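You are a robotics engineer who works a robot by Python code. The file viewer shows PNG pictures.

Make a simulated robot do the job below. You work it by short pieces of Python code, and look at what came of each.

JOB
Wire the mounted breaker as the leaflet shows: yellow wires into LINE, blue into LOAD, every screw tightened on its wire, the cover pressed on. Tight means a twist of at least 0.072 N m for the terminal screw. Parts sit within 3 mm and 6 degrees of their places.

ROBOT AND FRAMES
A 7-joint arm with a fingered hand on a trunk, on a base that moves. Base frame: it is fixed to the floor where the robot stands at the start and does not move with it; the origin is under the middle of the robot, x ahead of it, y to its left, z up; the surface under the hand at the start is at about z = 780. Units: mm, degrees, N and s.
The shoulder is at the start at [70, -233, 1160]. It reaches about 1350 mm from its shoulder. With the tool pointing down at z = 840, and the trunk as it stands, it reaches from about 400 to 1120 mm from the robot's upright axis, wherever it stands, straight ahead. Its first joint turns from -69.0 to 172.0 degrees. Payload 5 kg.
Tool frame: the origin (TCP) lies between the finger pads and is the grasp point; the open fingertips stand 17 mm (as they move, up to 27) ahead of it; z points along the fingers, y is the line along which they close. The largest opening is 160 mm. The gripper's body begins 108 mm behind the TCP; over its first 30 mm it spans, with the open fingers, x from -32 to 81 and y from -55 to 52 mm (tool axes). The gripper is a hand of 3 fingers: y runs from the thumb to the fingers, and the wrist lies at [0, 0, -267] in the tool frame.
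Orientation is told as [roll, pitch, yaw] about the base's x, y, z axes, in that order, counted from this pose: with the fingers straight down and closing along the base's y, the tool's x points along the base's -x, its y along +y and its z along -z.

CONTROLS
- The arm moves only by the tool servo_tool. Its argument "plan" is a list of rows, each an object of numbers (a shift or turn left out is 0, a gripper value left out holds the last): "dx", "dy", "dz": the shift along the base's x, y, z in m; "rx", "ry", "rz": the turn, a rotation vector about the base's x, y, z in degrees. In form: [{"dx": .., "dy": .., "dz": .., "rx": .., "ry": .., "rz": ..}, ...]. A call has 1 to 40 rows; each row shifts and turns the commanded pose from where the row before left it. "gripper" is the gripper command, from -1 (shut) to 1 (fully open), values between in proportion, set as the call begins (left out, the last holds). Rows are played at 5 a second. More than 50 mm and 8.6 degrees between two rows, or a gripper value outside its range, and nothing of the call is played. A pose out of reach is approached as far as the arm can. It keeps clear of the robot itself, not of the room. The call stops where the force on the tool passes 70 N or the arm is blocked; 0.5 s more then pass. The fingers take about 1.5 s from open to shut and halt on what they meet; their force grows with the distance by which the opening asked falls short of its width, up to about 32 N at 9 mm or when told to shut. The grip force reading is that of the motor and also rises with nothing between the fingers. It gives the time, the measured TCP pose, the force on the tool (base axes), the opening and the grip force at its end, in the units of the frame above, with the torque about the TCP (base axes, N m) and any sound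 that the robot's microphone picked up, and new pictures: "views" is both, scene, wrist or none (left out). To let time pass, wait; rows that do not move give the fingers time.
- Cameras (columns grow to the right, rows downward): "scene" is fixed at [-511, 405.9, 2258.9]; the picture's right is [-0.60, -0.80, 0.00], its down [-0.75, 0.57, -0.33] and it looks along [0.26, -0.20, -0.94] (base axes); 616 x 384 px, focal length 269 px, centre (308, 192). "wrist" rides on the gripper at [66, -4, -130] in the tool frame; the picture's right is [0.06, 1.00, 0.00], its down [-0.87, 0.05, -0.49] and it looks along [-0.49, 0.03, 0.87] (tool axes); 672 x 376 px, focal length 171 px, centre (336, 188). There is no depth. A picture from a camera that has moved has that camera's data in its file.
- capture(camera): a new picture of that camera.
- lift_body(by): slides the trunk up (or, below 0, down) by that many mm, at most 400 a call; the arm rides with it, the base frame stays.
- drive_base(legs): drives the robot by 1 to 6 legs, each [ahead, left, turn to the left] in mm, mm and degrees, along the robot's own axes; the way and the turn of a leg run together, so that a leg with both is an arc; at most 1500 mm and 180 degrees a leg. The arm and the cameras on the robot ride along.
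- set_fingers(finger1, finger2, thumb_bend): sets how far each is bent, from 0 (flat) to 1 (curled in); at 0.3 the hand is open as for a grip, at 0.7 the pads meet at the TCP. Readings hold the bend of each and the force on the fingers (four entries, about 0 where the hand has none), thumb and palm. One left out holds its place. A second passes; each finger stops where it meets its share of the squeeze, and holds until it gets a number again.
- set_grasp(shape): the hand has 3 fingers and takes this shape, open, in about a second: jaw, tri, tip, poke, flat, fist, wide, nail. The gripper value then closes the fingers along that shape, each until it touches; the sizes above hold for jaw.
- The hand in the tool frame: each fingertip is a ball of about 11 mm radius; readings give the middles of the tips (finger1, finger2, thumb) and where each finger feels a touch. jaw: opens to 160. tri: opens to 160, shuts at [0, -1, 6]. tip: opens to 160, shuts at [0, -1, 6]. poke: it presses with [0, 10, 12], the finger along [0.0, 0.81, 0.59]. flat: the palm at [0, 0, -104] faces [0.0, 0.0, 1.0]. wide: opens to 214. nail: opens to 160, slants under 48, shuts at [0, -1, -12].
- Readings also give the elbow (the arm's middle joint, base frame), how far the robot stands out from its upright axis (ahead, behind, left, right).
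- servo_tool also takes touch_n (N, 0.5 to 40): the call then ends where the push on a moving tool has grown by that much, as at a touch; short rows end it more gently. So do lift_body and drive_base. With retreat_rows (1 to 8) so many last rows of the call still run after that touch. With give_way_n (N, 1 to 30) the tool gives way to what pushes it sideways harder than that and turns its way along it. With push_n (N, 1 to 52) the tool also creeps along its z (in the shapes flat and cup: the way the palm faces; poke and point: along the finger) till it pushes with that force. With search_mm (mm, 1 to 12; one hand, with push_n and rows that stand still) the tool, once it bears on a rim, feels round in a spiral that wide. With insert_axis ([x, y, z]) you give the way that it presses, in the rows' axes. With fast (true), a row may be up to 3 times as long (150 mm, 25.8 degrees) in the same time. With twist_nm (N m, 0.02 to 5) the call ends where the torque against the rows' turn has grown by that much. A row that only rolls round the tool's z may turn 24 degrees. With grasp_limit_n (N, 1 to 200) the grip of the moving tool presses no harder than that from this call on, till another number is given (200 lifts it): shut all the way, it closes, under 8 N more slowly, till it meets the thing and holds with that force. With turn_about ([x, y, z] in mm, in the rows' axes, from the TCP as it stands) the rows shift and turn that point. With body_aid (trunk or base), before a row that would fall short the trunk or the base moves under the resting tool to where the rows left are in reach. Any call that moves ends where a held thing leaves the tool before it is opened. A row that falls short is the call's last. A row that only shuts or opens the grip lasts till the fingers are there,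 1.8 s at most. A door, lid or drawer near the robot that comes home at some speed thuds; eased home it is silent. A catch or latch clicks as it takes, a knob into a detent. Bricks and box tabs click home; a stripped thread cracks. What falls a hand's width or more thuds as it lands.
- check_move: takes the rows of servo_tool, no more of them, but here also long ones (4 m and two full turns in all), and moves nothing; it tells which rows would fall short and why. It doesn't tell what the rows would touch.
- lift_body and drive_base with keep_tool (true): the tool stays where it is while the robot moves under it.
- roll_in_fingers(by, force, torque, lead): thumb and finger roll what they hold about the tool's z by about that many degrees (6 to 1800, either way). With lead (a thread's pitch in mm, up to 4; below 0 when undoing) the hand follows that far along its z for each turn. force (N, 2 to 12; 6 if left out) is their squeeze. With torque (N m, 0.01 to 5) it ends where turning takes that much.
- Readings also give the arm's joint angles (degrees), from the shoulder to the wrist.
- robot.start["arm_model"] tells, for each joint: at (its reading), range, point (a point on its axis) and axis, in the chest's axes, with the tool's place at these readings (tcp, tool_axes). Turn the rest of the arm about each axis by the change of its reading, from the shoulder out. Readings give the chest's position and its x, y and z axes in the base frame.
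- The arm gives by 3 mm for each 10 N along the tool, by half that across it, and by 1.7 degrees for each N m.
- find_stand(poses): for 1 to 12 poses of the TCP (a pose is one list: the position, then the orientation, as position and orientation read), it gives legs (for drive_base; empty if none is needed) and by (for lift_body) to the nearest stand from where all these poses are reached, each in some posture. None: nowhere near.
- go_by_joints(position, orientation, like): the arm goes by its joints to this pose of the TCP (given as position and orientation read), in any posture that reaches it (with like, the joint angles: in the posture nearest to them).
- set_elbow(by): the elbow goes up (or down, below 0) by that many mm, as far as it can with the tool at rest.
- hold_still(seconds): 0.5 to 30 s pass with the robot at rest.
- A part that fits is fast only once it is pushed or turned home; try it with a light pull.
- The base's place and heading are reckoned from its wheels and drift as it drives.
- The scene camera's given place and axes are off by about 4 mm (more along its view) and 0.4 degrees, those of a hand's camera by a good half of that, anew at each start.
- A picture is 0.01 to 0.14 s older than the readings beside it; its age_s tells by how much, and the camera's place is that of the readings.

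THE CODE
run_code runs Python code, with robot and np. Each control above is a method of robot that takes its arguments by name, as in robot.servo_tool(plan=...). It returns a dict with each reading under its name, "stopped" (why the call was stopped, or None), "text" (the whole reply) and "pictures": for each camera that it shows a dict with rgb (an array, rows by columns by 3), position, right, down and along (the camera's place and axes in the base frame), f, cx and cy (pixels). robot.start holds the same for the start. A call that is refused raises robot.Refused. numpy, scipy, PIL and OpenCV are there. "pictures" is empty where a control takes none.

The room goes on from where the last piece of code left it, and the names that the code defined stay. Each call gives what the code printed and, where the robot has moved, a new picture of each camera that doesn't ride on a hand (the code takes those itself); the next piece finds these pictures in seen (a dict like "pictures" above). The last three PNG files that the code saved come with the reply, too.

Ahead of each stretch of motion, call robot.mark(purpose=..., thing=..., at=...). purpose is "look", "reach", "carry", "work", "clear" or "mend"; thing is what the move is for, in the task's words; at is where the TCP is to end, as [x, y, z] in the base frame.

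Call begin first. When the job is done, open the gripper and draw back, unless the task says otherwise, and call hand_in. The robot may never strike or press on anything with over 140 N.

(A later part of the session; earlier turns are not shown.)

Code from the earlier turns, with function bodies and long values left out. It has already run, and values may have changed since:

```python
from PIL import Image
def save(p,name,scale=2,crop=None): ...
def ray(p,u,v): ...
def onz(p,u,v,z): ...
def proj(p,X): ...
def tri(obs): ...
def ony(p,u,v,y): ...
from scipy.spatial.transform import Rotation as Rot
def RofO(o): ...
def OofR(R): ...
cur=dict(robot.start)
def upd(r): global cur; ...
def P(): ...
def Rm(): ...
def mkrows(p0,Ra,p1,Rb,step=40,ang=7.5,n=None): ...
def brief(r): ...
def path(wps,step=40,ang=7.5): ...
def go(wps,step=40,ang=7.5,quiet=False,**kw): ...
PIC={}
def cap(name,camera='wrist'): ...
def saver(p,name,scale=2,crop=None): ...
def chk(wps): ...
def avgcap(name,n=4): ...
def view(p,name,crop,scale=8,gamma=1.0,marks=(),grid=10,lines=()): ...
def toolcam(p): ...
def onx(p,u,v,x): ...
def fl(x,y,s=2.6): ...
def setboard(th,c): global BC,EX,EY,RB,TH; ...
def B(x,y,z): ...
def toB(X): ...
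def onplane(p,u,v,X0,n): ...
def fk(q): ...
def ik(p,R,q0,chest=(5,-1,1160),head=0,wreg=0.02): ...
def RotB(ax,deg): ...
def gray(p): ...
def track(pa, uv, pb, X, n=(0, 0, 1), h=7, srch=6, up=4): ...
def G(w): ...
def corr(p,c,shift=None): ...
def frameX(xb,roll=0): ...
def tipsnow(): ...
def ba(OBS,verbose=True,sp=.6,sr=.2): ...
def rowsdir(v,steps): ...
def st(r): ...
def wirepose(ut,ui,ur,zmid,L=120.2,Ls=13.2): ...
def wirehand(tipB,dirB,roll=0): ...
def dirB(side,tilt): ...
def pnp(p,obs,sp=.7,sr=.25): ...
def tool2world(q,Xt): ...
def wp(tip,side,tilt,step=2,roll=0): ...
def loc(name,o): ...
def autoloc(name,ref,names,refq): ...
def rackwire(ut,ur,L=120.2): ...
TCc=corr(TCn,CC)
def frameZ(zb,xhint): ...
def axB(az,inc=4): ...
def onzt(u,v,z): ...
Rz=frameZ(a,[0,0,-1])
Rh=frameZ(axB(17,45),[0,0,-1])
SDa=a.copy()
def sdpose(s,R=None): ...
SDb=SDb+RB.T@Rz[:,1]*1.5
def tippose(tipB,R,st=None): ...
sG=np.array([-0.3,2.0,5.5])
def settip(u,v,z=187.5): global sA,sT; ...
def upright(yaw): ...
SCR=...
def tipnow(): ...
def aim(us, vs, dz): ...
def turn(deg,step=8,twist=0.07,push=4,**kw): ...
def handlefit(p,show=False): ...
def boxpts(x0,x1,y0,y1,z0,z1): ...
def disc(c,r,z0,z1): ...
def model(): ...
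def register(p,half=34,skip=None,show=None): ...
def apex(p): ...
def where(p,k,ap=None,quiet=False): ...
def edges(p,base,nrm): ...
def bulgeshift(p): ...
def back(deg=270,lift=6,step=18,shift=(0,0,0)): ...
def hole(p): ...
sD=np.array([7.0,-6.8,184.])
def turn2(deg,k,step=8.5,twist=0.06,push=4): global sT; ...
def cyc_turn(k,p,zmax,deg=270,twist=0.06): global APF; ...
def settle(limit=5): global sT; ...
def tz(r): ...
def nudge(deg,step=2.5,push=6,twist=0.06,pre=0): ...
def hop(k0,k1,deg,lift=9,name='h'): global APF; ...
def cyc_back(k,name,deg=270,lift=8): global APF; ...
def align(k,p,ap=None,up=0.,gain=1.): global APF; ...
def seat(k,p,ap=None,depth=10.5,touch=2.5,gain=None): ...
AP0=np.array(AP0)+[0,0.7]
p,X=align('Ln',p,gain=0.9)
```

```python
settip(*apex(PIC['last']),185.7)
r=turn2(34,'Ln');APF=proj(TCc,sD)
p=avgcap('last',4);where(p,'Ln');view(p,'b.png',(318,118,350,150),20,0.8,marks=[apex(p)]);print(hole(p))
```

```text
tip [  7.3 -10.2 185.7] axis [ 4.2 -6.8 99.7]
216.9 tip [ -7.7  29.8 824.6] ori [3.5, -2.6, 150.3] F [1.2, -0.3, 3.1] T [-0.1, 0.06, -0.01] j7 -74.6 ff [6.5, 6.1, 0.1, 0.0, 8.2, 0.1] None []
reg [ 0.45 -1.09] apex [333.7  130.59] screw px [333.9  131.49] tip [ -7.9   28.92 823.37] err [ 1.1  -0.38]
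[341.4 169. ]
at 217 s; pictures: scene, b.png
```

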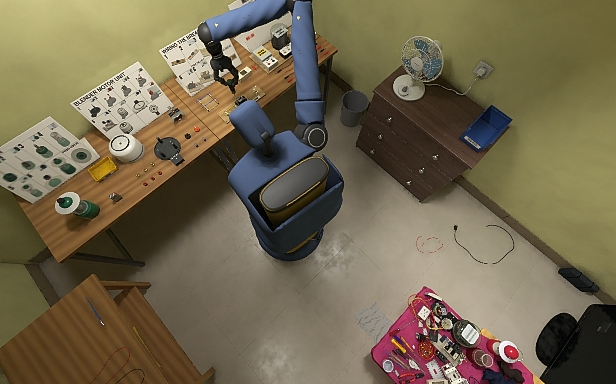

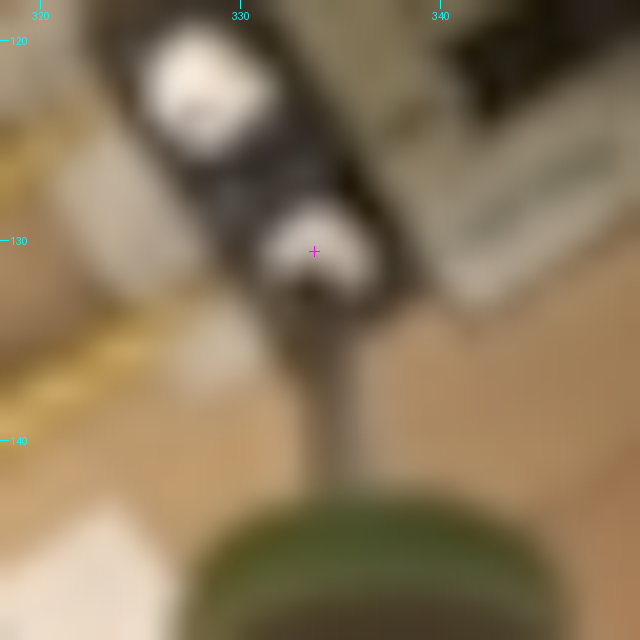

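```python
print(cur['text'][:900]);print(list(PIC.keys()))
view(PIC['last'],'a.png',(280,120,400,240),7,0.6)
view(PIC['h'],'b.png',(280,120,400,240),7,0.6)
```

```text
clock: 216.9
position: [618.7, 79.2, 1010.5]
orientation: [3.5, -2.6, 150.3]
force: [1.2, -0.3, 3.1]
torque: [-0.1, 0.06, -0.01]
grip_width: 22.9
gripper_force: 11.2
shape: jaw
bend: [0.65, 0.65, 0.65]
finger forces: [6.5, 6.1, 0.1, 0.0, 8.2, 0.1]
fingertips: [[13.9, 21.1, 5.8], [-15.5, 20.9, 4.9], [0.3, -21.9, 4.4]]
touch: [[11.3, 15.8, 8.5], [-11.0, 14.8, 6.8], [0.8, -12.6, 6.5]]
joint angles: [132.7, 26.9, -124.1, 109.4, -69.2, 34.4, -74.6]
elbow: [385.0, -243.6, 1488.5]
joints allow a turn about the tool's z of: [250.0, -100.0]
trunk travel left (down, up): [-546.0, 394.0]
robot x, y, heading: [-73.9, 217.2, -0.3]
stands out: [793.0, 280.0, 280.0, 558.0]
chest position: [-73.2, 211.9, 1155.0]
chest axes: [[1.0, -0.0009, -0.0042], [0.001, 1.0, 0.0033], [0.0041, -0.0033, 1.0]]
['w0', 'l1', 'r1', 'r2', 'r3', 'r4', 'r5', 'r6', 'r7', 'r8', 'm1', 'm2', 'm3', 'm4', 'm5', 'm6', 'i1', 'i2', 'i3', 'i4', 'i5', 'g1', 'g2', 'g3', 'g4', 'j1', 'j2', 'j3', 'j4', 's1', 's2', 's3', 's4', 's5', 's6', 's7', 's8', 's9', 't1', 't2', 't3', 't4', 't5', 't6', 't7', 't8', 't9', 'u1', 'u2', 'u3', 'u4', 'u5', 'u6', 'u7', 'last', 'u8', 'u9', 'v1', 'v2', 'h', 'h2', 'c1']
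at 217 s; pictures: a.png, b.png
```

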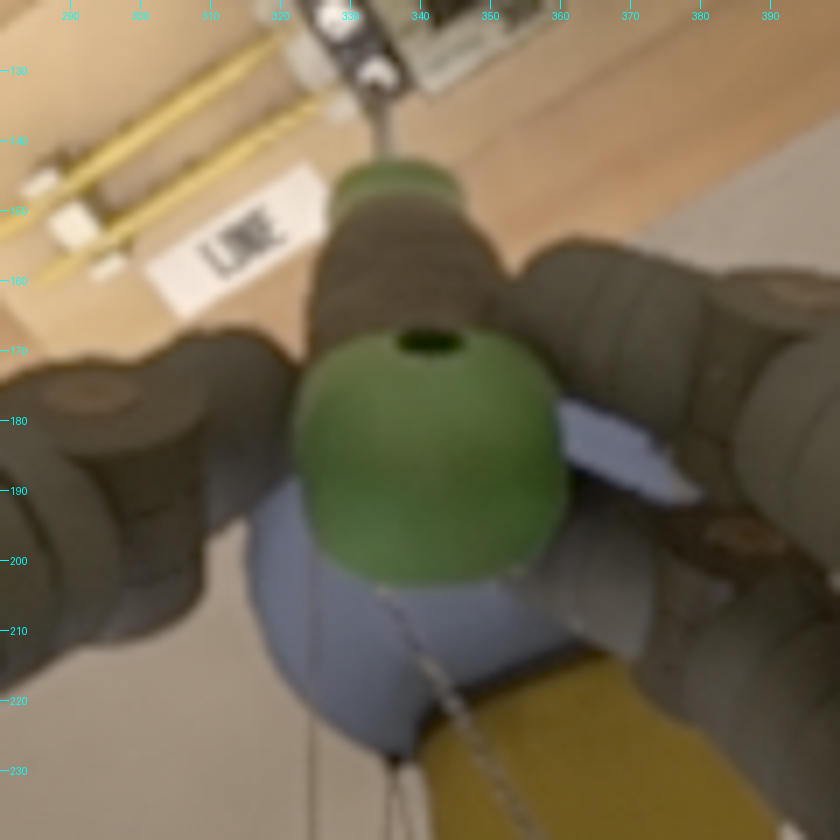

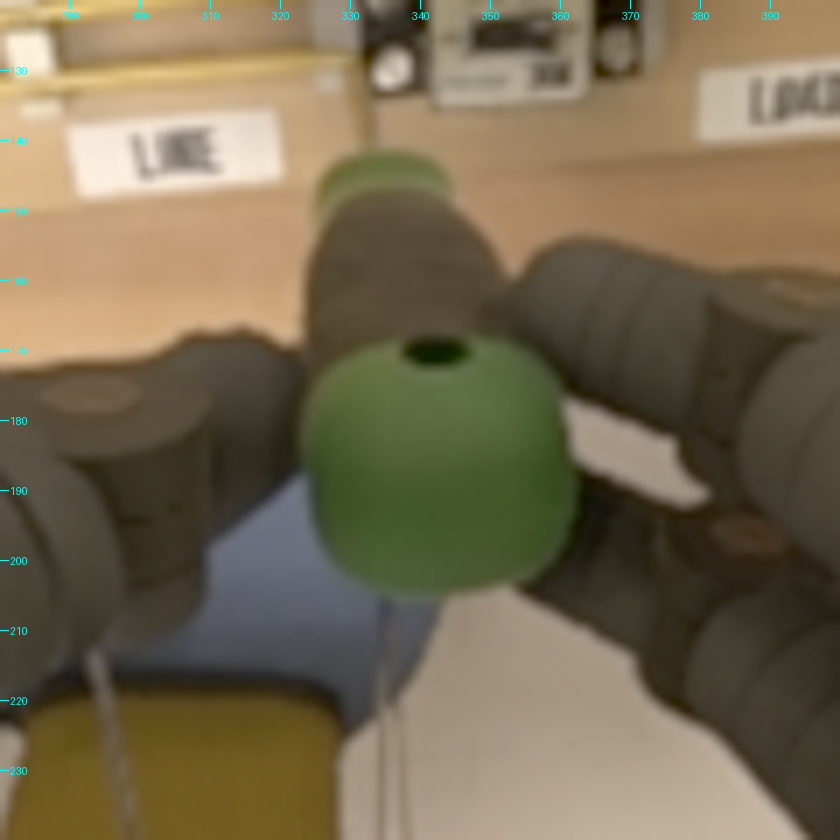

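```python
ims=[]
for k in ['s1','s2','s3','s4','s5','s6']:
    a=np.asarray(PIC[k]['rgb']).astype('uint8');ims.append(a[40:300,170:510])
big=np.vstack([np.hstack(ims[:3]),np.hstack(ims[3:])]);Image.fromarray(big).resize((big.shape[1]*3//2,big.shape[0]*3//2),Image.LANCZOS).save('a.png')
```

```text
at 217 s; pictures: a.png
```

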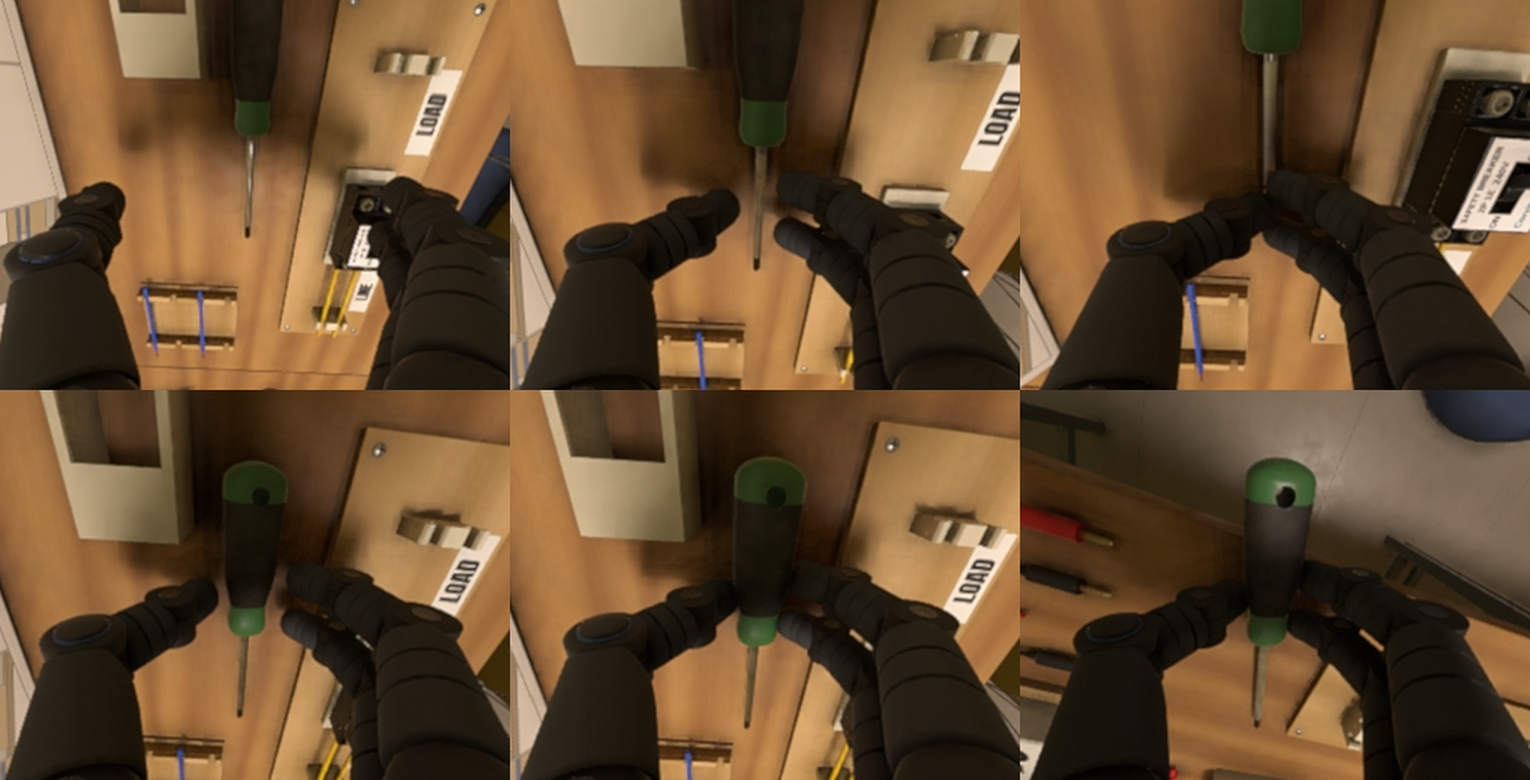

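```python
LZ=187.7;sD=np.array([7,-6.8,LZ]);sT=sD.copy();GW=18
def turn2(deg,k,step=8.5,twist=0.06,push=4):
    global sT
    e=Rm()@(sT-sD);e[2]=0
    n=int(np.ceil(abs(deg)/step));m=min(n,4)
    rows=[dict(rz=-deg/n,dx=float(e[0]/m/1000) if i<m else 0.,dy=float(e[1]/m/1000) if i<m else 0.) for i in range(n)]
    r=upd(robot.servo_tool(plan=rows,turn_about=[float(x) for x in Rm()@sD],twist_nm=twist,push_n=push,gripper=G(GW)));sT=sD.copy()
    print(r['clock'],'tip',tipnow(),'ori',r['orientation'],'F',r['force'],'T',r['torque'],'j7',r['joint angles'][6],'ff',r['finger forces'],'w',r['grip_width'],r['stopped'],[l for l in r['text'].split('\n') if 'sound' in l or 'heard' in l]);return r
def resid(p,k,zs):
    # seated: where the tip must be in the picture, against the tracker's estimate
    q,d=register(p);u=proj(q,B(SCR[k][0],SCR[k][1],zs))+d;r=u-apex(p);print('seated residual px',r.round(2));return r
resid(PIC['last'],'Ln',822)
r=turn2(236,'Ln');APF=proj(TCc,sD)
p=avgcap('last',4);where(p,'Ln');resid(p,'Ln',821.5);view(p,'b.png',(318,118,350,150),20,0.8,marks=[apex(p)]);print(hole(p))
```

```text
seated residual px [0.1 0.4]
222.9 tip [ -7.4  28.  820.9] ori [3.6, -2.5, -86.0] F [0.6, 0.9, 4.5] T [0.02, -0.07, -0.01] j7 164.1 ff [9.4, 9.2, 0.1, 0.2, 13.5, 0.0] w 23.4 None []
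reg [-0.2   1.05] apex [332.26 129.91] screw px [332.66 131.36] tip [ -9.54  30.75 820.69] err [-0.54  1.45]
seated residual px [0.3 1. ]
[342.8 168.8]
at 223 s; pictures: scene, b.png
```

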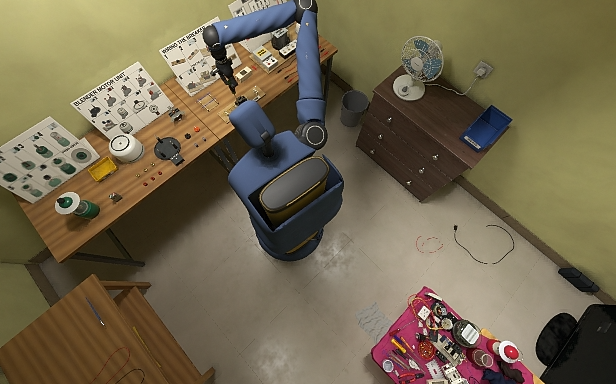

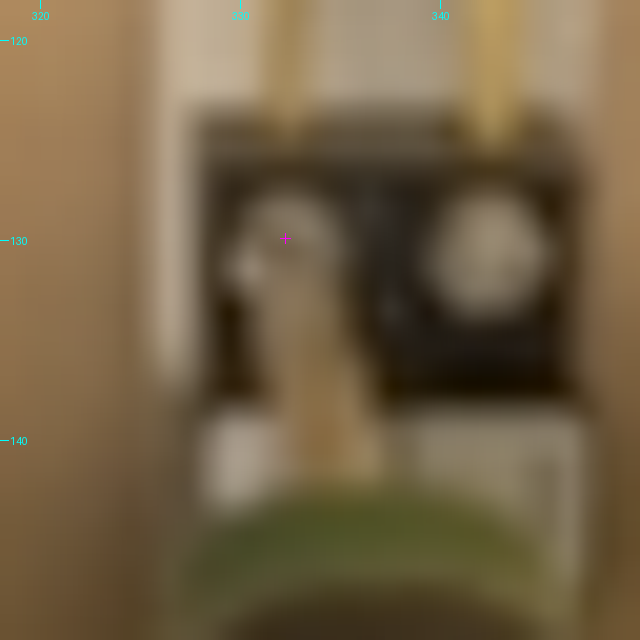

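```python
AP0=np.array(AP0)+[0.1,0.4]
def cyc_back(k,name,deg=270,lift=8):
    global APF
    X,_=where(PIC['last'],k,APF,quiet=True)
    r=back(deg=deg,lift=lift,shift=RB@np.r_[(SCR[k]-X)[:2],0])
    p=avgcap(name,6);where(p,k);APF=apex(p);settip(*APF,LZ);print('hole',hole(p),'w',r['grip_width']);view(p,'a.png',(318,118,350,150),20,0.8,marks=[APF]);return p
def align(k,p,ap=None,up=0.,gain=1.):
    global APF
    X,_=where(p,k,ap,quiet=True);e=RB@np.r_[gain*(SCR[k]-X)[:2],0]
    rows=(rowsdir([0,0,1],[up]) if up else [])+rowsdir(e,[1])+[{}]
    r=upd(robot.servo_tool(plan=rows));print(tipnow(),r['force'])
    p=avgcap('h2',6);X,_=where(p,k);APF=apex(p);settip(*APF,LZ);view(p,'a.png',(318,118,350,150),20,0.8,marks=[APF]);return p,X
p=cyc_back('Ln','c2')
```

```text
227.0 tip [ -8.2  30.6 828.9] ori [3.2, -2.8, -175.9] F [-0.1, -0.4, -0.8] T [-0.04, -0.04, 0.0] j [135.3, 25.3, -126.5, 110.8, -67.0, 34.2, -106.4] ff [8.4, 8.4, 0.1, 0.0, 12.4, 0.0] None
reg [-0.31 -0.03] apex [332.2  130.04] screw px [333.39 130.33] tip [ -8.07  31.5  826.8 ] err [0.93 2.2 ]
tip [  8.2  -9.  187.7] axis [ 4.7 -6.  99.7]
hole [342.3 168.4] w 23.3
at 227 s; pictures: scene, a.png
```

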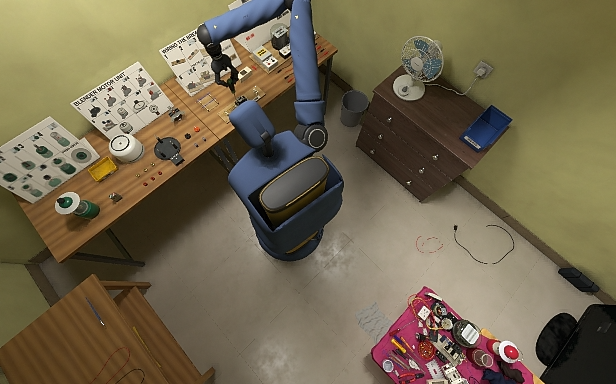

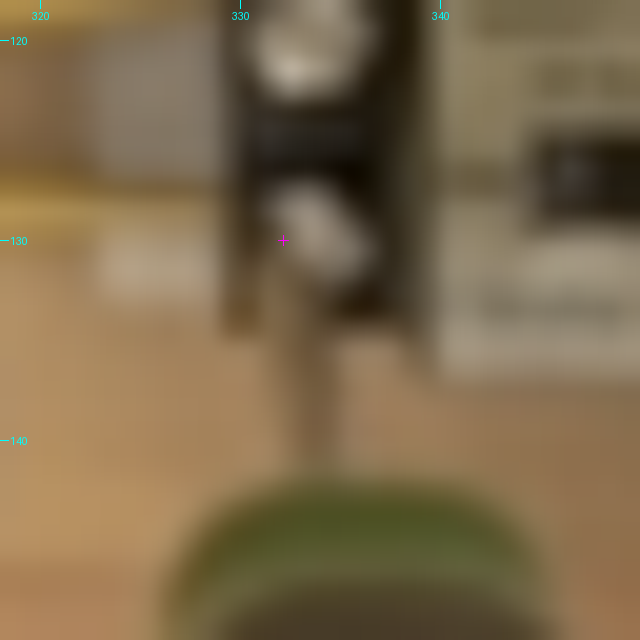

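```python
def stroke(k,p,zmax,deg=270,twist=0.06):
    global APF
    X,_=where(p,k,quiet=True)
    for i in range(2):
        if np.linalg.norm((X-SCR[k])[:2])>1.3: p,X=align(k,p,gain=0.85)
    r=seat(k,p)
    p=avgcap('last',4);X,_=where(p,k);z=(tipnow()[2]+X[2])/2
    if z<zmax:
        settip(*apex(p),LZ)
        r=turn2(deg,k,twist=twist);APF=proj(TCc,sD)
        p=avgcap('last',4);where(p,k)
    else: print('NOT SEATED',z)
    view(p,'b.png',(318,118,350,150),20,0.8,marks=[apex(p)]);print('hole',hole(p));return r
r=stroke('Ln',p,823.0)
```

```text
[ -8.8  31.9 827.1] [0.4, 0.4, -0.3]
reg [ 0.17 -1.15] apex [332.17 130.19] screw px [333.15 129.31] tip [ -9.98  31.17 827.34] err [-0.98  1.87]
tip [  8.   -9.  187.7] axis [ 4.5 -6.  99.7]
[ -9.9  30.8 827.8] [0.4, 0.0, -1.3]
reg [ 0.78 -0.25] apex [332.09 130.13] screw px [331.92 129.67] tip [ -9.05  29.08 828.34] err [-0.05 -0.22]
tip [  8.1  -9.2 187.7] axis [ 4.6 -6.1 99.7]
reg [ 0.78 -0.25] apex [332.09 130.13] screw px [331.92 129.67] tip [ -9.05  29.08 828.34] err [-0.05 -0.22]
230.1 tip [ -8.   30.1 821.5] F [-0.5, 0.5, -0.9] T [-0.01, 0.01, 0.02] stopped in row 8: the force on the tool changed by as much as was asked; the commanded pose now lies on the row's line, as far along as the tool got
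reg [-0.16 -0.28] apex [332.34 130.32] screw px [332.06 131.29] tip [ -8.32  28.63 821.04] err [ 0.68 -0.67]
tip [  7.8  -8.7 187.7] axis [ 4.4 -5.9 99.7]
237.0 tip [ -7.8  31.4 820.9] ori [3.5, -2.8, -85.8] F [1.0, 1.0, 4.7] T [-0.01, -0.03, 0.02] j7 164.3 ff [10.3, 9.7, 0.0, 0.0, 13.0, 0.0] w 23.3 None []
reg [ 0.62 -0.1 ] apex [333.59 130.81] screw px [332.96 132.41] tip [ -7.65  30.69 819.57] err [1.35 1.39]
hole [343.2 168.2]
at 237 s; pictures: scene, a.png, b.png
```

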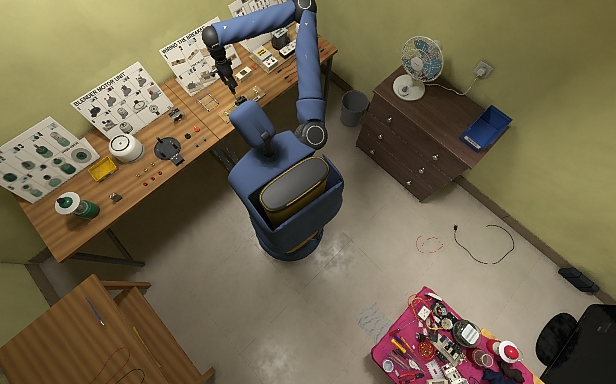

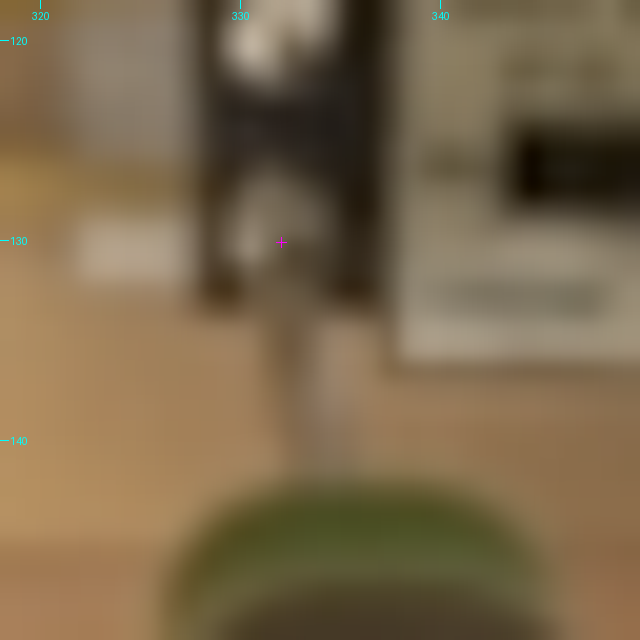

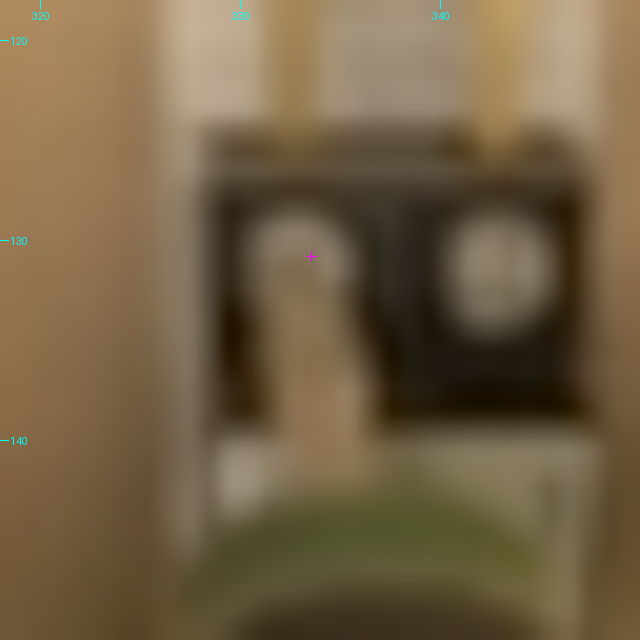

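```python
p=cyc_back('Ln','c3')
r=stroke('Ln',p,822.6)
```

```text
241.3 tip [ -9.7  29.3 827.4] ori [3.2, -2.6, -175.9] F [-1.1, 0.0, -1.1] T [0.01, -0.01, -0.01] j [135.0, 25.5, -126.1, 110.9, -67.4, 33.8, -106.5] ff [10.2, 7.8, 0.1, 0.0, 10.7, 0.1] None
reg [-0.19 -0.27] apex [332.78 130.29] screw px [332.95 130.28] tip [ -8.47  29.7  827.42] err [0.53 0.4 ]
tip [  7.9  -7.9 187.7] axis [ 4.5 -5.4 99.8]
hole [342.  167.9] w 23.1
reg [-0.19 -0.27] apex [332.78 130.29] screw px [332.95 130.28] tip [ -8.47  29.7  827.42] err [0.53 0.4 ]
242.9 tip [ -8.4  31.8 824. ] F [-0.4, 0.4, -0.8] T [0.0, 0.02, 0.01] stopped in row 6: the force on the tool changed by as much as was asked; the commanded pose now lies on the row's line, as far along as the tool got
reg [ 0.21 -0.91] apex [332.89 130.16] screw px [332.94 130.53] tip [ -8.81  29.31 823.27] err [0.19 0.01]
NOT SEATED 823.6269313213568
hole [342.  167.9]
at 243 s; pictures: scene, a.png, b.png
```

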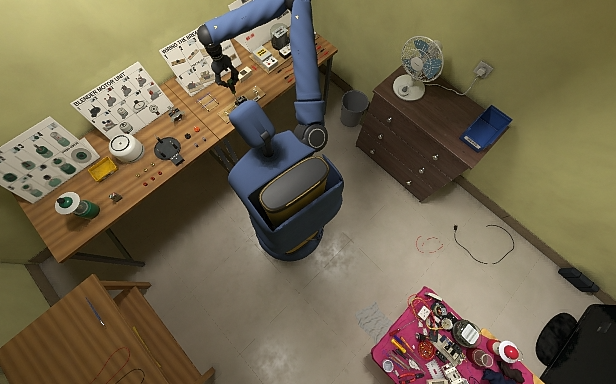

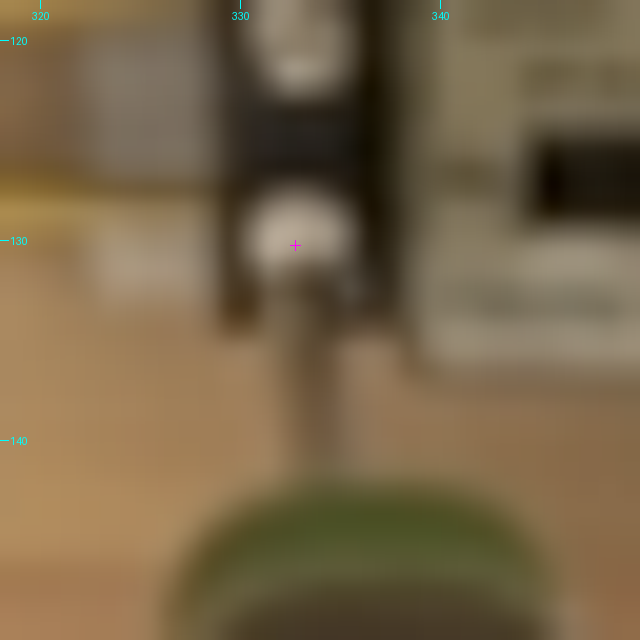

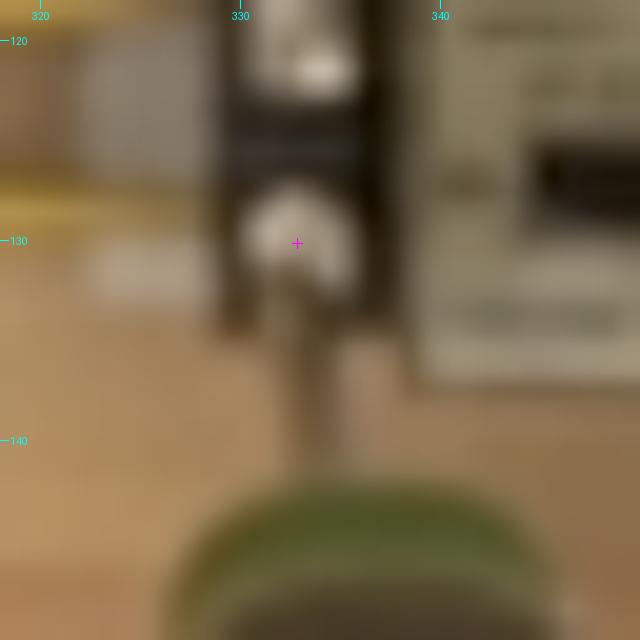

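```python
robot.mark(purpose='mend',thing='screwdriver',at=[float(x) for x in P()-[0,0,6]])
z0=P()[2]
r=upd(robot.servo_tool(plan=rowsdir([0,0,-1],[.5,.5,1,1,1,1,1,1])+[{}],grasp_limit_n=2.5,gripper=G(GW),touch_n=9));st(r);print(r['grip_width'],r['gripper_force'],z0-P()[2])
p=avgcap('last',4);where(p,'Ln');print(hole(p));view(p,'a.png',(300,115,380,215),9,0.7)
```

```text
244.8 [  -7.    34.8 1012. ] [3.4, -2.6, -176.0] F [0.5, -0.2, 1.2] ff [3.9, 2.9, 0.0, 0.0, 1.6, 0.1] tips [[14.7, 23.4, 6.4], [-14.6, 22.5, 5.8], [0.0, -21.7, 4.3]] touch [[11.6, 17.0, 6.9], [-8.2, 17.2, 6.0], [1.4, -11.3, 7.3]] stopped in row 7: the force on the tool changed by as much as was asked; the commanded pose now lies on the row's line, as far along as the tool got
24.4 2.4 0.0
reg [ 0.32 -0.34] apex [333.08 130.1 ] screw px [333.18 131.08] tip [ -7.49  29.43 824.25] err [1.51 0.13]
[342.8 167.9]
at 245 s; pictures: scene, a.png
```

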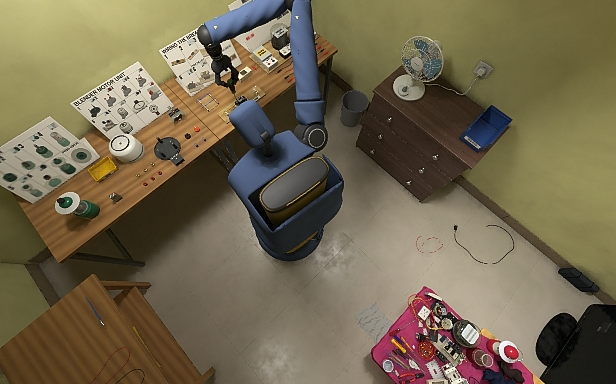

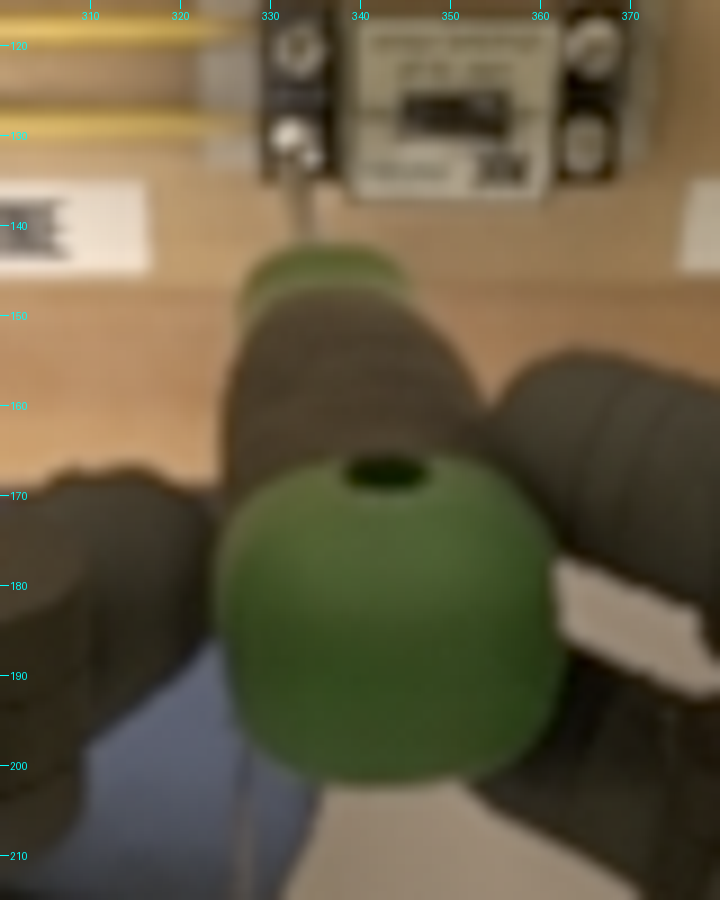

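```python
r=upd(robot.servo_tool(plan=[{}]+rowsdir([0,0,-1],[1]*7)+[{}],grasp_limit_n=1,gripper=G(GW),touch_n=11));st(r);print(r['grip_width'],r['gripper_force'],z0-P()[2])
p=avgcap('last',4);where(p,'Ln');print(hole(p));view(p,'a.png',(300,115,380,215),9,0.7)
```

```text
246.7 [  -7.8   33.1 1007.7] [3.4, -2.6, -176.0] F [0.1, -0.1, 6.7] ff [2.6, 1.6, 0.0, 0.1, 2.9, 0.1] tips [[14.7, 23.4, 6.4], [-14.9, 22.7, 7.4], [-0.4, -23.4, 3.9]] touch [[10.6, 15.3, 7.4], [-10.0, 15.8, 8.9], [1.7, -13.0, 7.4]] None
24.6 0.6 4.2999999999999545
reg [ 0.29 -0.53] apex [333.17 131.2 ] screw px [333.22 131.41] tip [ -9.96  29.15 819.85] err [-0.96 -0.15]
[341.7 169.9]
at 247 s; pictures: scene, a.png
```

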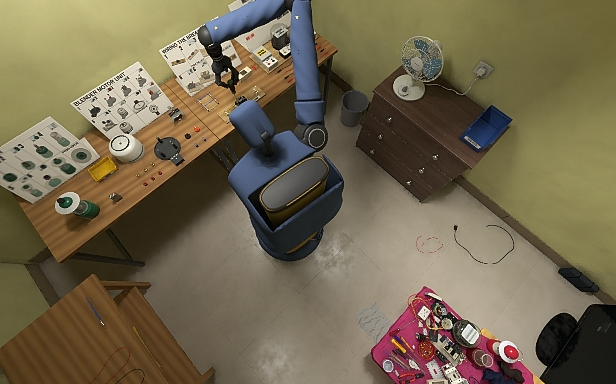

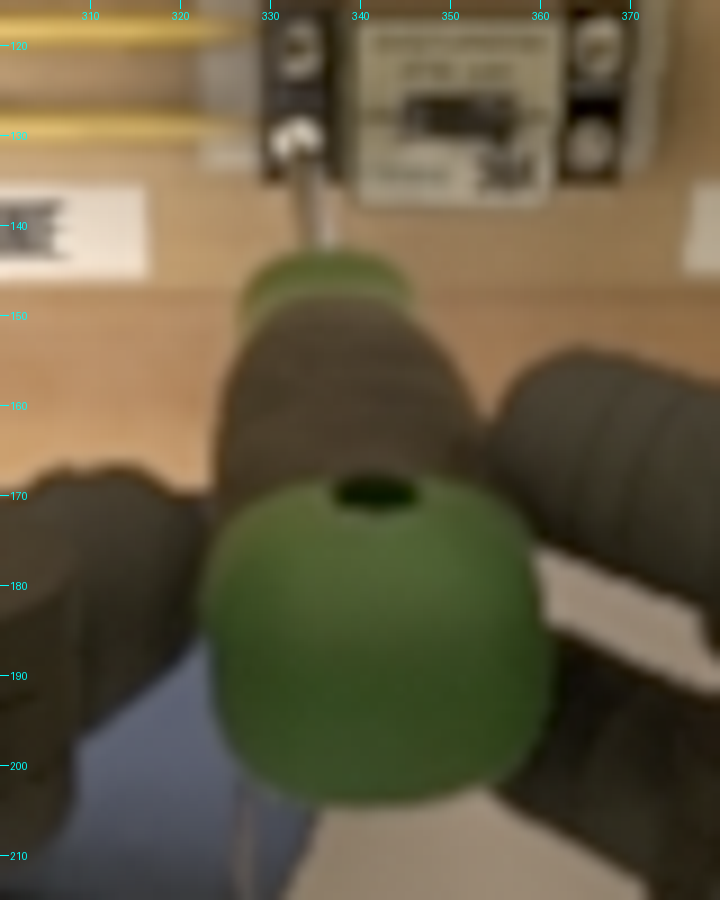

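```python
def LZof(p): return 187.7-(hole(p)[1]-169.0)/0.46
def depth(p,k):
    X,_=where(p,k);L=LZof(p);z=(tipnow()[2]+X[2])/2-(L-sT[2]);print('LZ',round(L,1),'true tip z',round(z,1));return z
r=upd(robot.servo_tool(plan=[{},{},{}],grasp_limit_n=18,gripper=G(GW)));st(r);print(r['grip_width'],r['gripper_force'])
p=avgcap('last',4);LZ=LZof(p);sD[2]=LZ;settip(*apex(p),LZ);depth(p,'Ln')
robot.mark(purpose='work',thing='near LINE screw',at=[float(x) for x in P()])
r=turn2(51,'Ln');APF=proj(TCc,sD)
p=avgcap('last',4);depth(p,'Ln');view(p,'b.png',(318,118,350,150),20,0.8,marks=[apex(p)]);print(hole(p))
```

```text
247.6 [  -8.2   33.3 1005.8] [3.4, -2.6, -176.0] F [0.24, 0.19, 5.4] ff [9.1, 7.4, 0.0, 0.1, 16.5, 0.1] tips [[14.6, 21.6, 5.4], [-15.0, 22.0, 4.5], [-0.5, -22.0, 4.4]] touch [[10.5, 15.9, 7.1], [-11.2, 14.9, 7.9], [1.1, -13.2, 5.1]] None
25.2 18.1
tip [  6.   -7.3 184.4] axis [ 3.5 -5.2 99.8]
reg [0.5  0.15] apex [333.02 131.76] screw px [333.07 131.47] tip [-10.26  29.25 822.15] err [-1.26 -0.05]
LZ 184.4 true tip z 821.7
249.3 tip [ -9.4  29.8 821.7] ori [3.4, -2.5, 133.3] F [0.3, -0.5, 3.6] T [-0.04, -0.04, 0.01] j7 -58.3 ff [8.9, 7.0, 0.1, 0.1, 16.1, 0.0] w 25.0 None []
reg [ 0.48 -0.37] apex [333.36 131.21] screw px [333.01 131.09] tip [-10.22  29.61 821.82] err [-1.22  0.31]
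LZ 183.6 true tip z 822.5
[341.7 170.9]
at 249 s; pictures: scene, b.png
```

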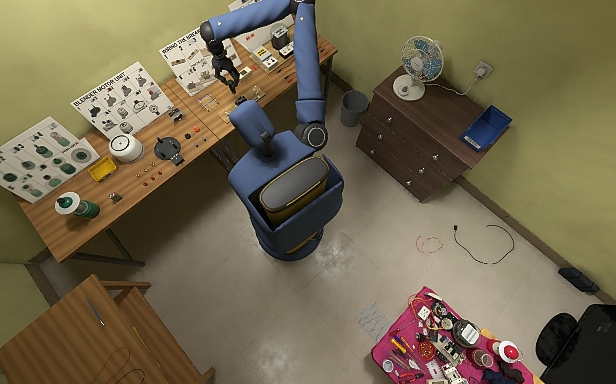

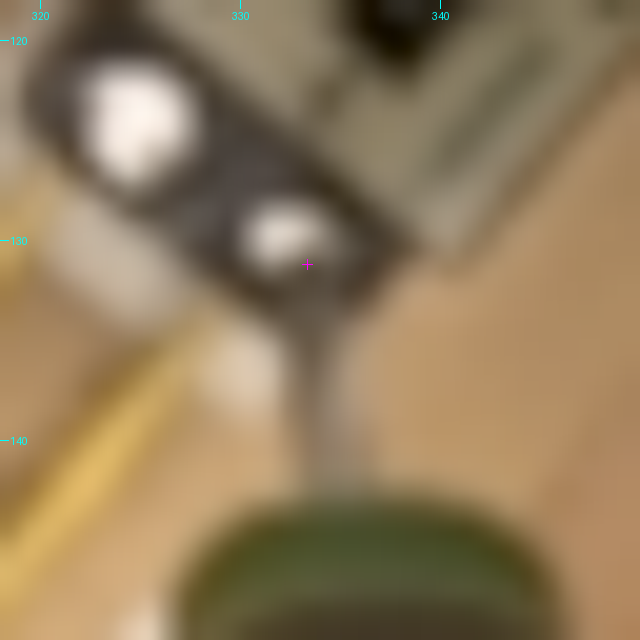

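```python
AP00=np.array([333.5,130.7])
def apex(p): return AP00+[0,0.45+0.25*(LZof(p)-184.7)]+1.7*bulgeshift(p)[0]
r=turn2(219,'Ln');APF=proj(TCc,sD)
p=avgcap('last',4);depth(p,'Ln');view(p,'b.png',(318,118,350,150),20,0.8,marks=[apex(p)]);print(hole(p))
```

```text
255.0 tip [ -9.8  27.7 821.2] ori [3.4, -2.6, -86.1] F [0.0, 0.3, 3.7] T [0.0, -0.01, 0.04] j7 164.3 ff [10.1, 7.6, 0.0, 0.0, 16.1, 0.1] w 25.2 None []
reg [0.97 0.24] apex [333.07 130.33] screw px [333.67 131.19] tip [ -9.93  29.79 821.05] err [-0.93  0.49]
LZ 184.8 true tip z 820.7
[341.9 170.3]
at 255 s; pictures: scene, b.png
```

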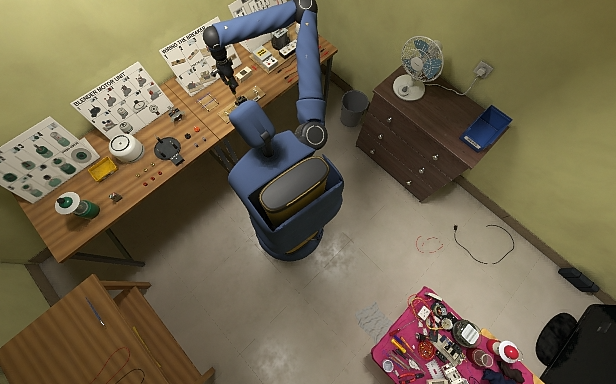

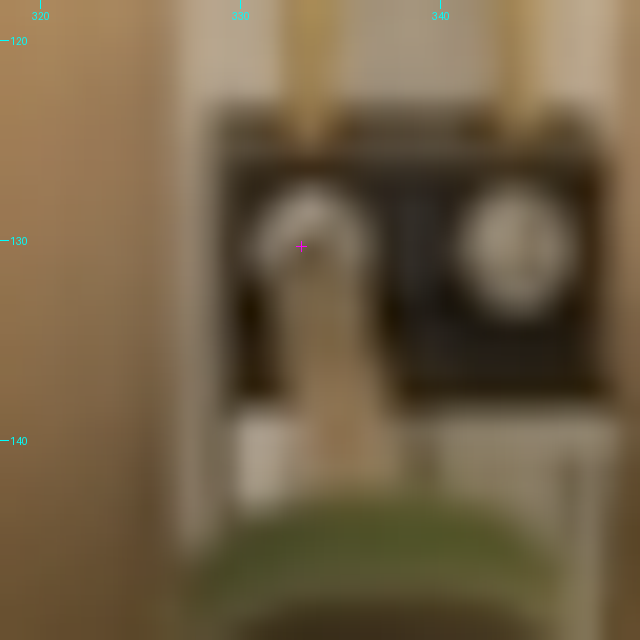

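```python
def cyc_back(k,name,deg=270,lift=8):
    global APF,LZ
    X,_=where(PIC['last'],k,APF,quiet=True)
    r=back(deg=deg,lift=lift,shift=RB@np.r_[0.6*(SCR[k]-X)[:2],0])
    p=avgcap(name,6);LZ=LZof(p);sD[2]=LZ;APF=apex(p);settip(*APF,LZ);where(p,k);print('hole',hole(p),'w',r['grip_width']);view(p,'a.png',(318,118,350,150),20,0.8,marks=[APF]);return p
p=cyc_back('Ln','c4')
```

```text
259.1 tip [-11.   28.7 828.5] ori [3.3, -2.8, -175.8] F [0.7, 0.1, -1.1] T [-0.01, -0.01, -0.01] j [136.2, 24.7, -128.2, 111.2, -65.3, 34.4, -106.1] ff [8.6, 7.1, 0.0, 0.0, 14.4, 0.0] None
tip [  8.5  -7.8 185.1] axis [ 4.9 -5.5 99.7]
reg [-0.36 -0.19] apex [332.83 130.21] screw px [332.19 129.84] tip [ -9.1   28.24 827.38] err [-0.1  -1.06]
hole [341.9 170.2] w 24.8
at 259 s; pictures: scene, a.png
```

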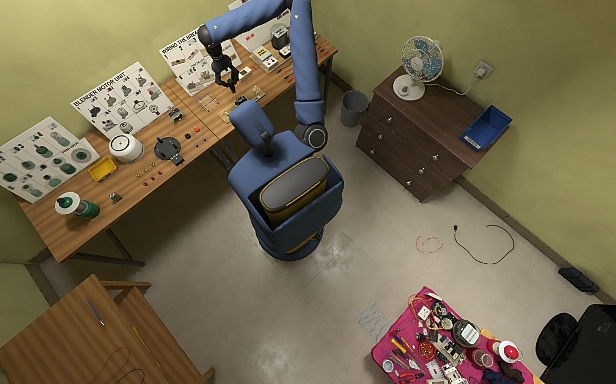

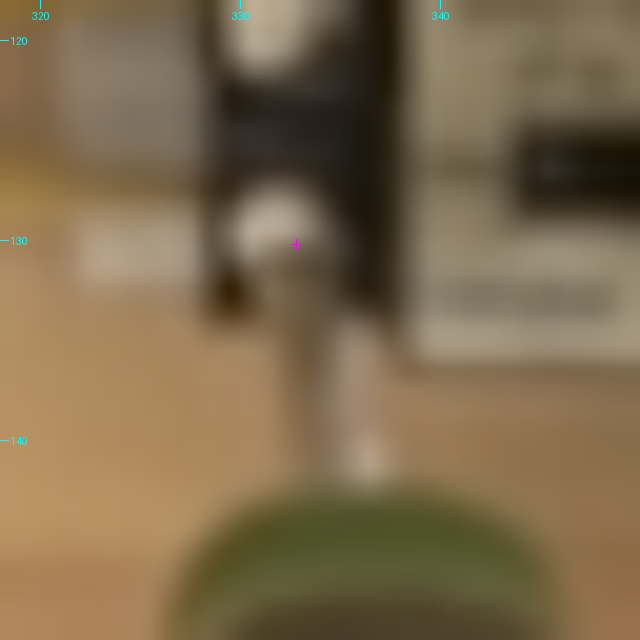

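```python
def stroke(k,p,zmax,deg=270,twist=0.06,step=8.5):
    global APF
    X,_=where(p,k,quiet=True)
    for i in range(2):
        if np.linalg.norm((X-SCR[k])[:2])>1.4: p,X=align(k,p,gain=0.85)
    r=seat(k,p)
    p=avgcap('last',4);z=depth(p,k)
    if z<zmax:
        settip(*apex(p),LZ)
        r=turn2(deg,k,twist=twist,step=step);APF=proj(TCc,sD)
        p=avgcap('last',4);depth(p,k)
    else: print('NOT SEATED',z)
    view(p,'b.png',(318,118,350,150),20,0.8,marks=[apex(p)]);print('hole',hole(p));return r
r=stroke('Ln',p,822.0,deg=228,step=6,twist=0.07)
```

```text
reg [-0.36 -0.19] apex [332.83 130.21] screw px [332.19 129.84] tip [ -9.1   28.24 827.38] err [-0.1  -1.06]
261.0 tip [ -9.4  31.3 822.1] F [0.0, 0.0, -1.2] T [-0.03, -0.03, 0.01] stopped in row 7: the force on the tool changed by as much as was asked; the commanded pose now lies on the row's line, as far along as the tool got
reg [-0.28 -0.17] apex [333.22 129.99] screw px [333.18 130.53] tip [ -8.85  29.09 821.88] err [ 0.15 -0.21]
LZ 184.9 true tip z 822.1
NOT SEATED 822.1433634446532
hole [341.8 170.3]
at 261 s; pictures: scene, b.png
```

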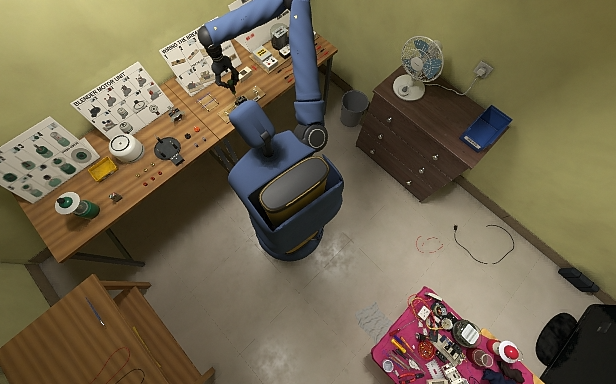

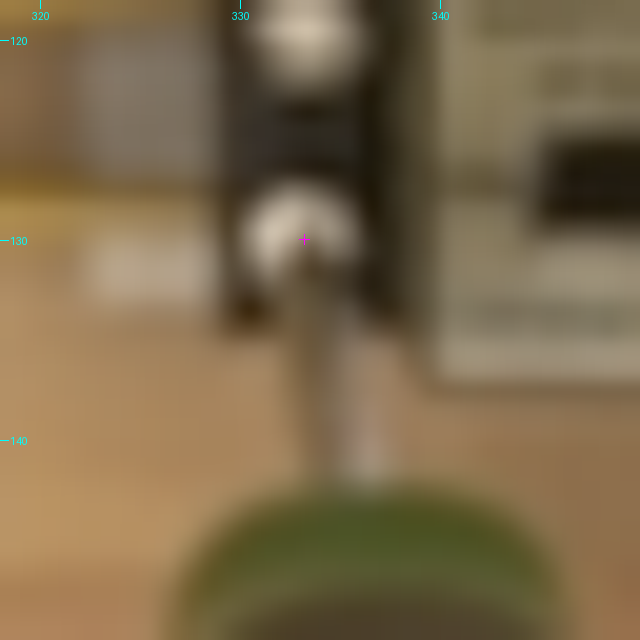

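```python
settip(*apex(PIC['last']),LZ)
r=turn2(228,'Ln',twist=0.07,step=6);APF=proj(TCc,sD)
p=avgcap('last',4);depth(p,'Ln');view(p,'b.png',(318,118,350,150),20,0.8,marks=[apex(p)]);print(hole(p))
```

```text
tip [  8.9  -7.2 185.1] axis [ 5.1 -5.1 99.7]
267.6 tip [ -8.7  28.6 822.2] ori [3.5, -2.7, 14.4] F [0.5, 0.4, -0.3] T [0.03, -0.02, 0.05] j7 62.0 ff [9.1, 7.3, 0.0, 0.1, 14.3, 0.1] w 23.5 stopped in row 29: the torque grew by the amount asked; the commanded pose is now the measured one []
reg [ 1.08 -0.35] apex [333.69 130.41] screw px [334.01 130.93] tip [ -8.8   28.91 821.1 ] err [ 0.2  -0.39]
LZ 186.3 true tip z 820.4
[341.2 169.6]
at 268 s; pictures: scene, b.png
```

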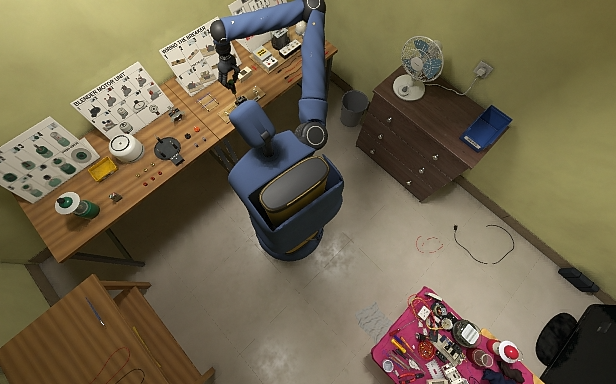

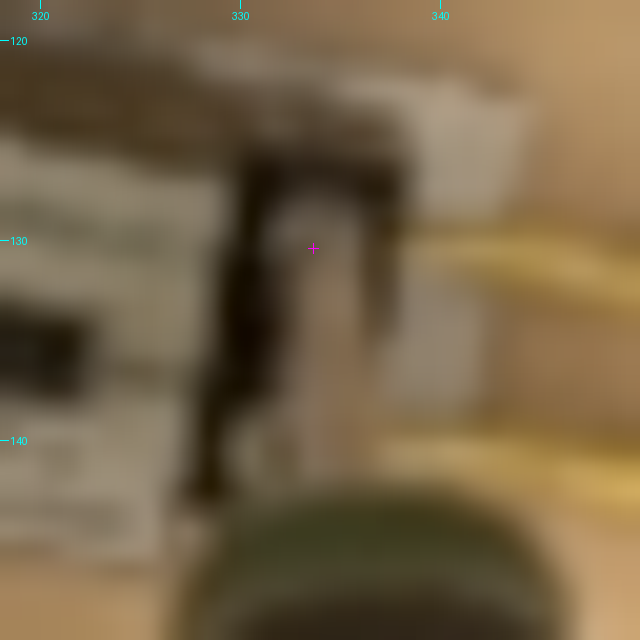

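```python
r=nudge(3.2,step=1.1,push=6,twist=0.09,pre=2);print(r['text'][:200],r['grip_width'],r['finger forces'])
```

```text
269.0 yaw 10.9 z 822.3 F [0.3, -1.2, 4.8] T [0.01, -0.05, 0.12] None []
clock: 269.0
position: [613.4, 69.5, 1007.6]
orientation: [3.7, -2.9, 10.9]
force: [0.3, -1.2, 4.8]
torque: [0.01, -0.05, 0.12]
grip_width: 23.5
gripper_force: 18.0
shape: jaw
bend: [0.65, 0.65, 0.64] 23.5 [10.6, 8.1, 0.1, 0.0, 15.9, 0.0]
at 269 s; pictures: scene
```

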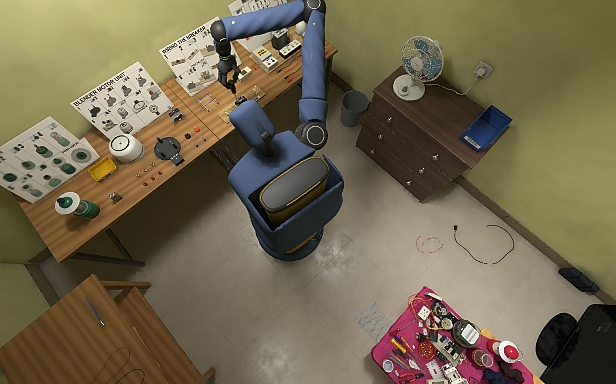

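```python
print(SDb,SDa,OofR(Rz),OofR(Rh),sdpose(25),toB(sdpose(25)))
LZ=186.3;sD[2]=LZ;sT=sD.copy();sA=(sT-sG)/np.linalg.norm(sT-sG);print(sA)
def drvR(az,inc):
    R=frameZ(axB(az,inc),[0,0,-1]);a=R@sA;t=RB@axB(az,inc);ax=np.cross(a,t)
    return Rot.from_rotvec(ax/np.linalg.norm(ax)*np.arcsin(np.linalg.norm(ax))).as_matrix()@R
Rl=drvR(12,4.5);print(OofR(Rl))
X0=tipnow()
W1=[tippose([X0[0],X0[1],868],RotB([0,0,1],2)@Rm(),20),tippose([45,-40,875],RofO([0,0,25])),tippose([55,-160,838],drvR(12,50)),tippose([55,-196,800],drvR(12,14))]
Wf=(B(*(SDb+25.7*SDa))-Rl@sG,Rl)
print(toB(Wf[0]),toB(Wf[0]+Rl@sT))
chk(W1+[Wf]);print(len(path(W1,40,6)))
```

```text
[-147.  -238.5  798.9] [ 1.   0.2 -0.1] [ -0.  -85.5  19.1] [ -0. -45.  24.] [ 528.  -202.9  797.4] [-128.1 -236.5  797.4]
[ 0. -0.  1.]
[  4.3 -87.8  17.5]
[-126.8 -236.4  796.8] [  54.7 -195.6  782.6]
every row is in reach
fingertips at the last pose, as now bent (base frame): [[527.0, -179.0, 779.0], [528.0, -179.0, 809.0], [541.0, -220.0, 794.0]]
21
at 269 s; pictures: scene
```

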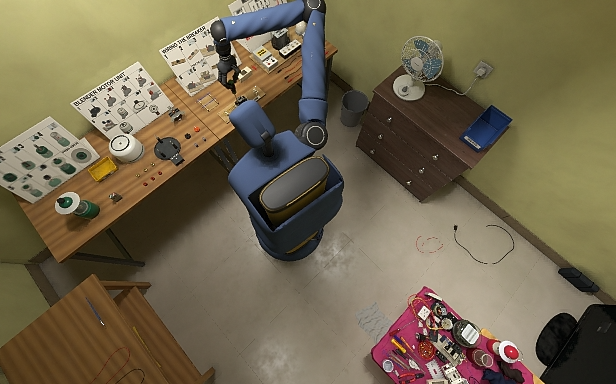

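```python
robot.mark(purpose='carry',thing='screwdriver',at=[float(x) for x in Wf[0]])
r=go(W1,ang=6);print(tipnow(),r['joint angles'],r['finger forces'])
p=avgcap('d1',3);print(hole(p),apex(p));saver(p,'a.png',2)
```

```text
t 274.4 pos [534.3, -198.1, 841.9] ori [3.1, -77.9, 18.4] F [0.1, -0.2, -0.4] T [-0.01, 0.06, 0.03] w 21.2 gf 12.4 stop None
[  55.3 -193.3  796. ] [92.5, 99.0, -134.4, 135.8, 24.6, -11.9, -27.2] [8.8, 5.0, 0.0, 0.1, 9.9, 0.1]
[340.7 169.2] [335.5 127.5]
at 274 s; pictures: scene, a.png
```

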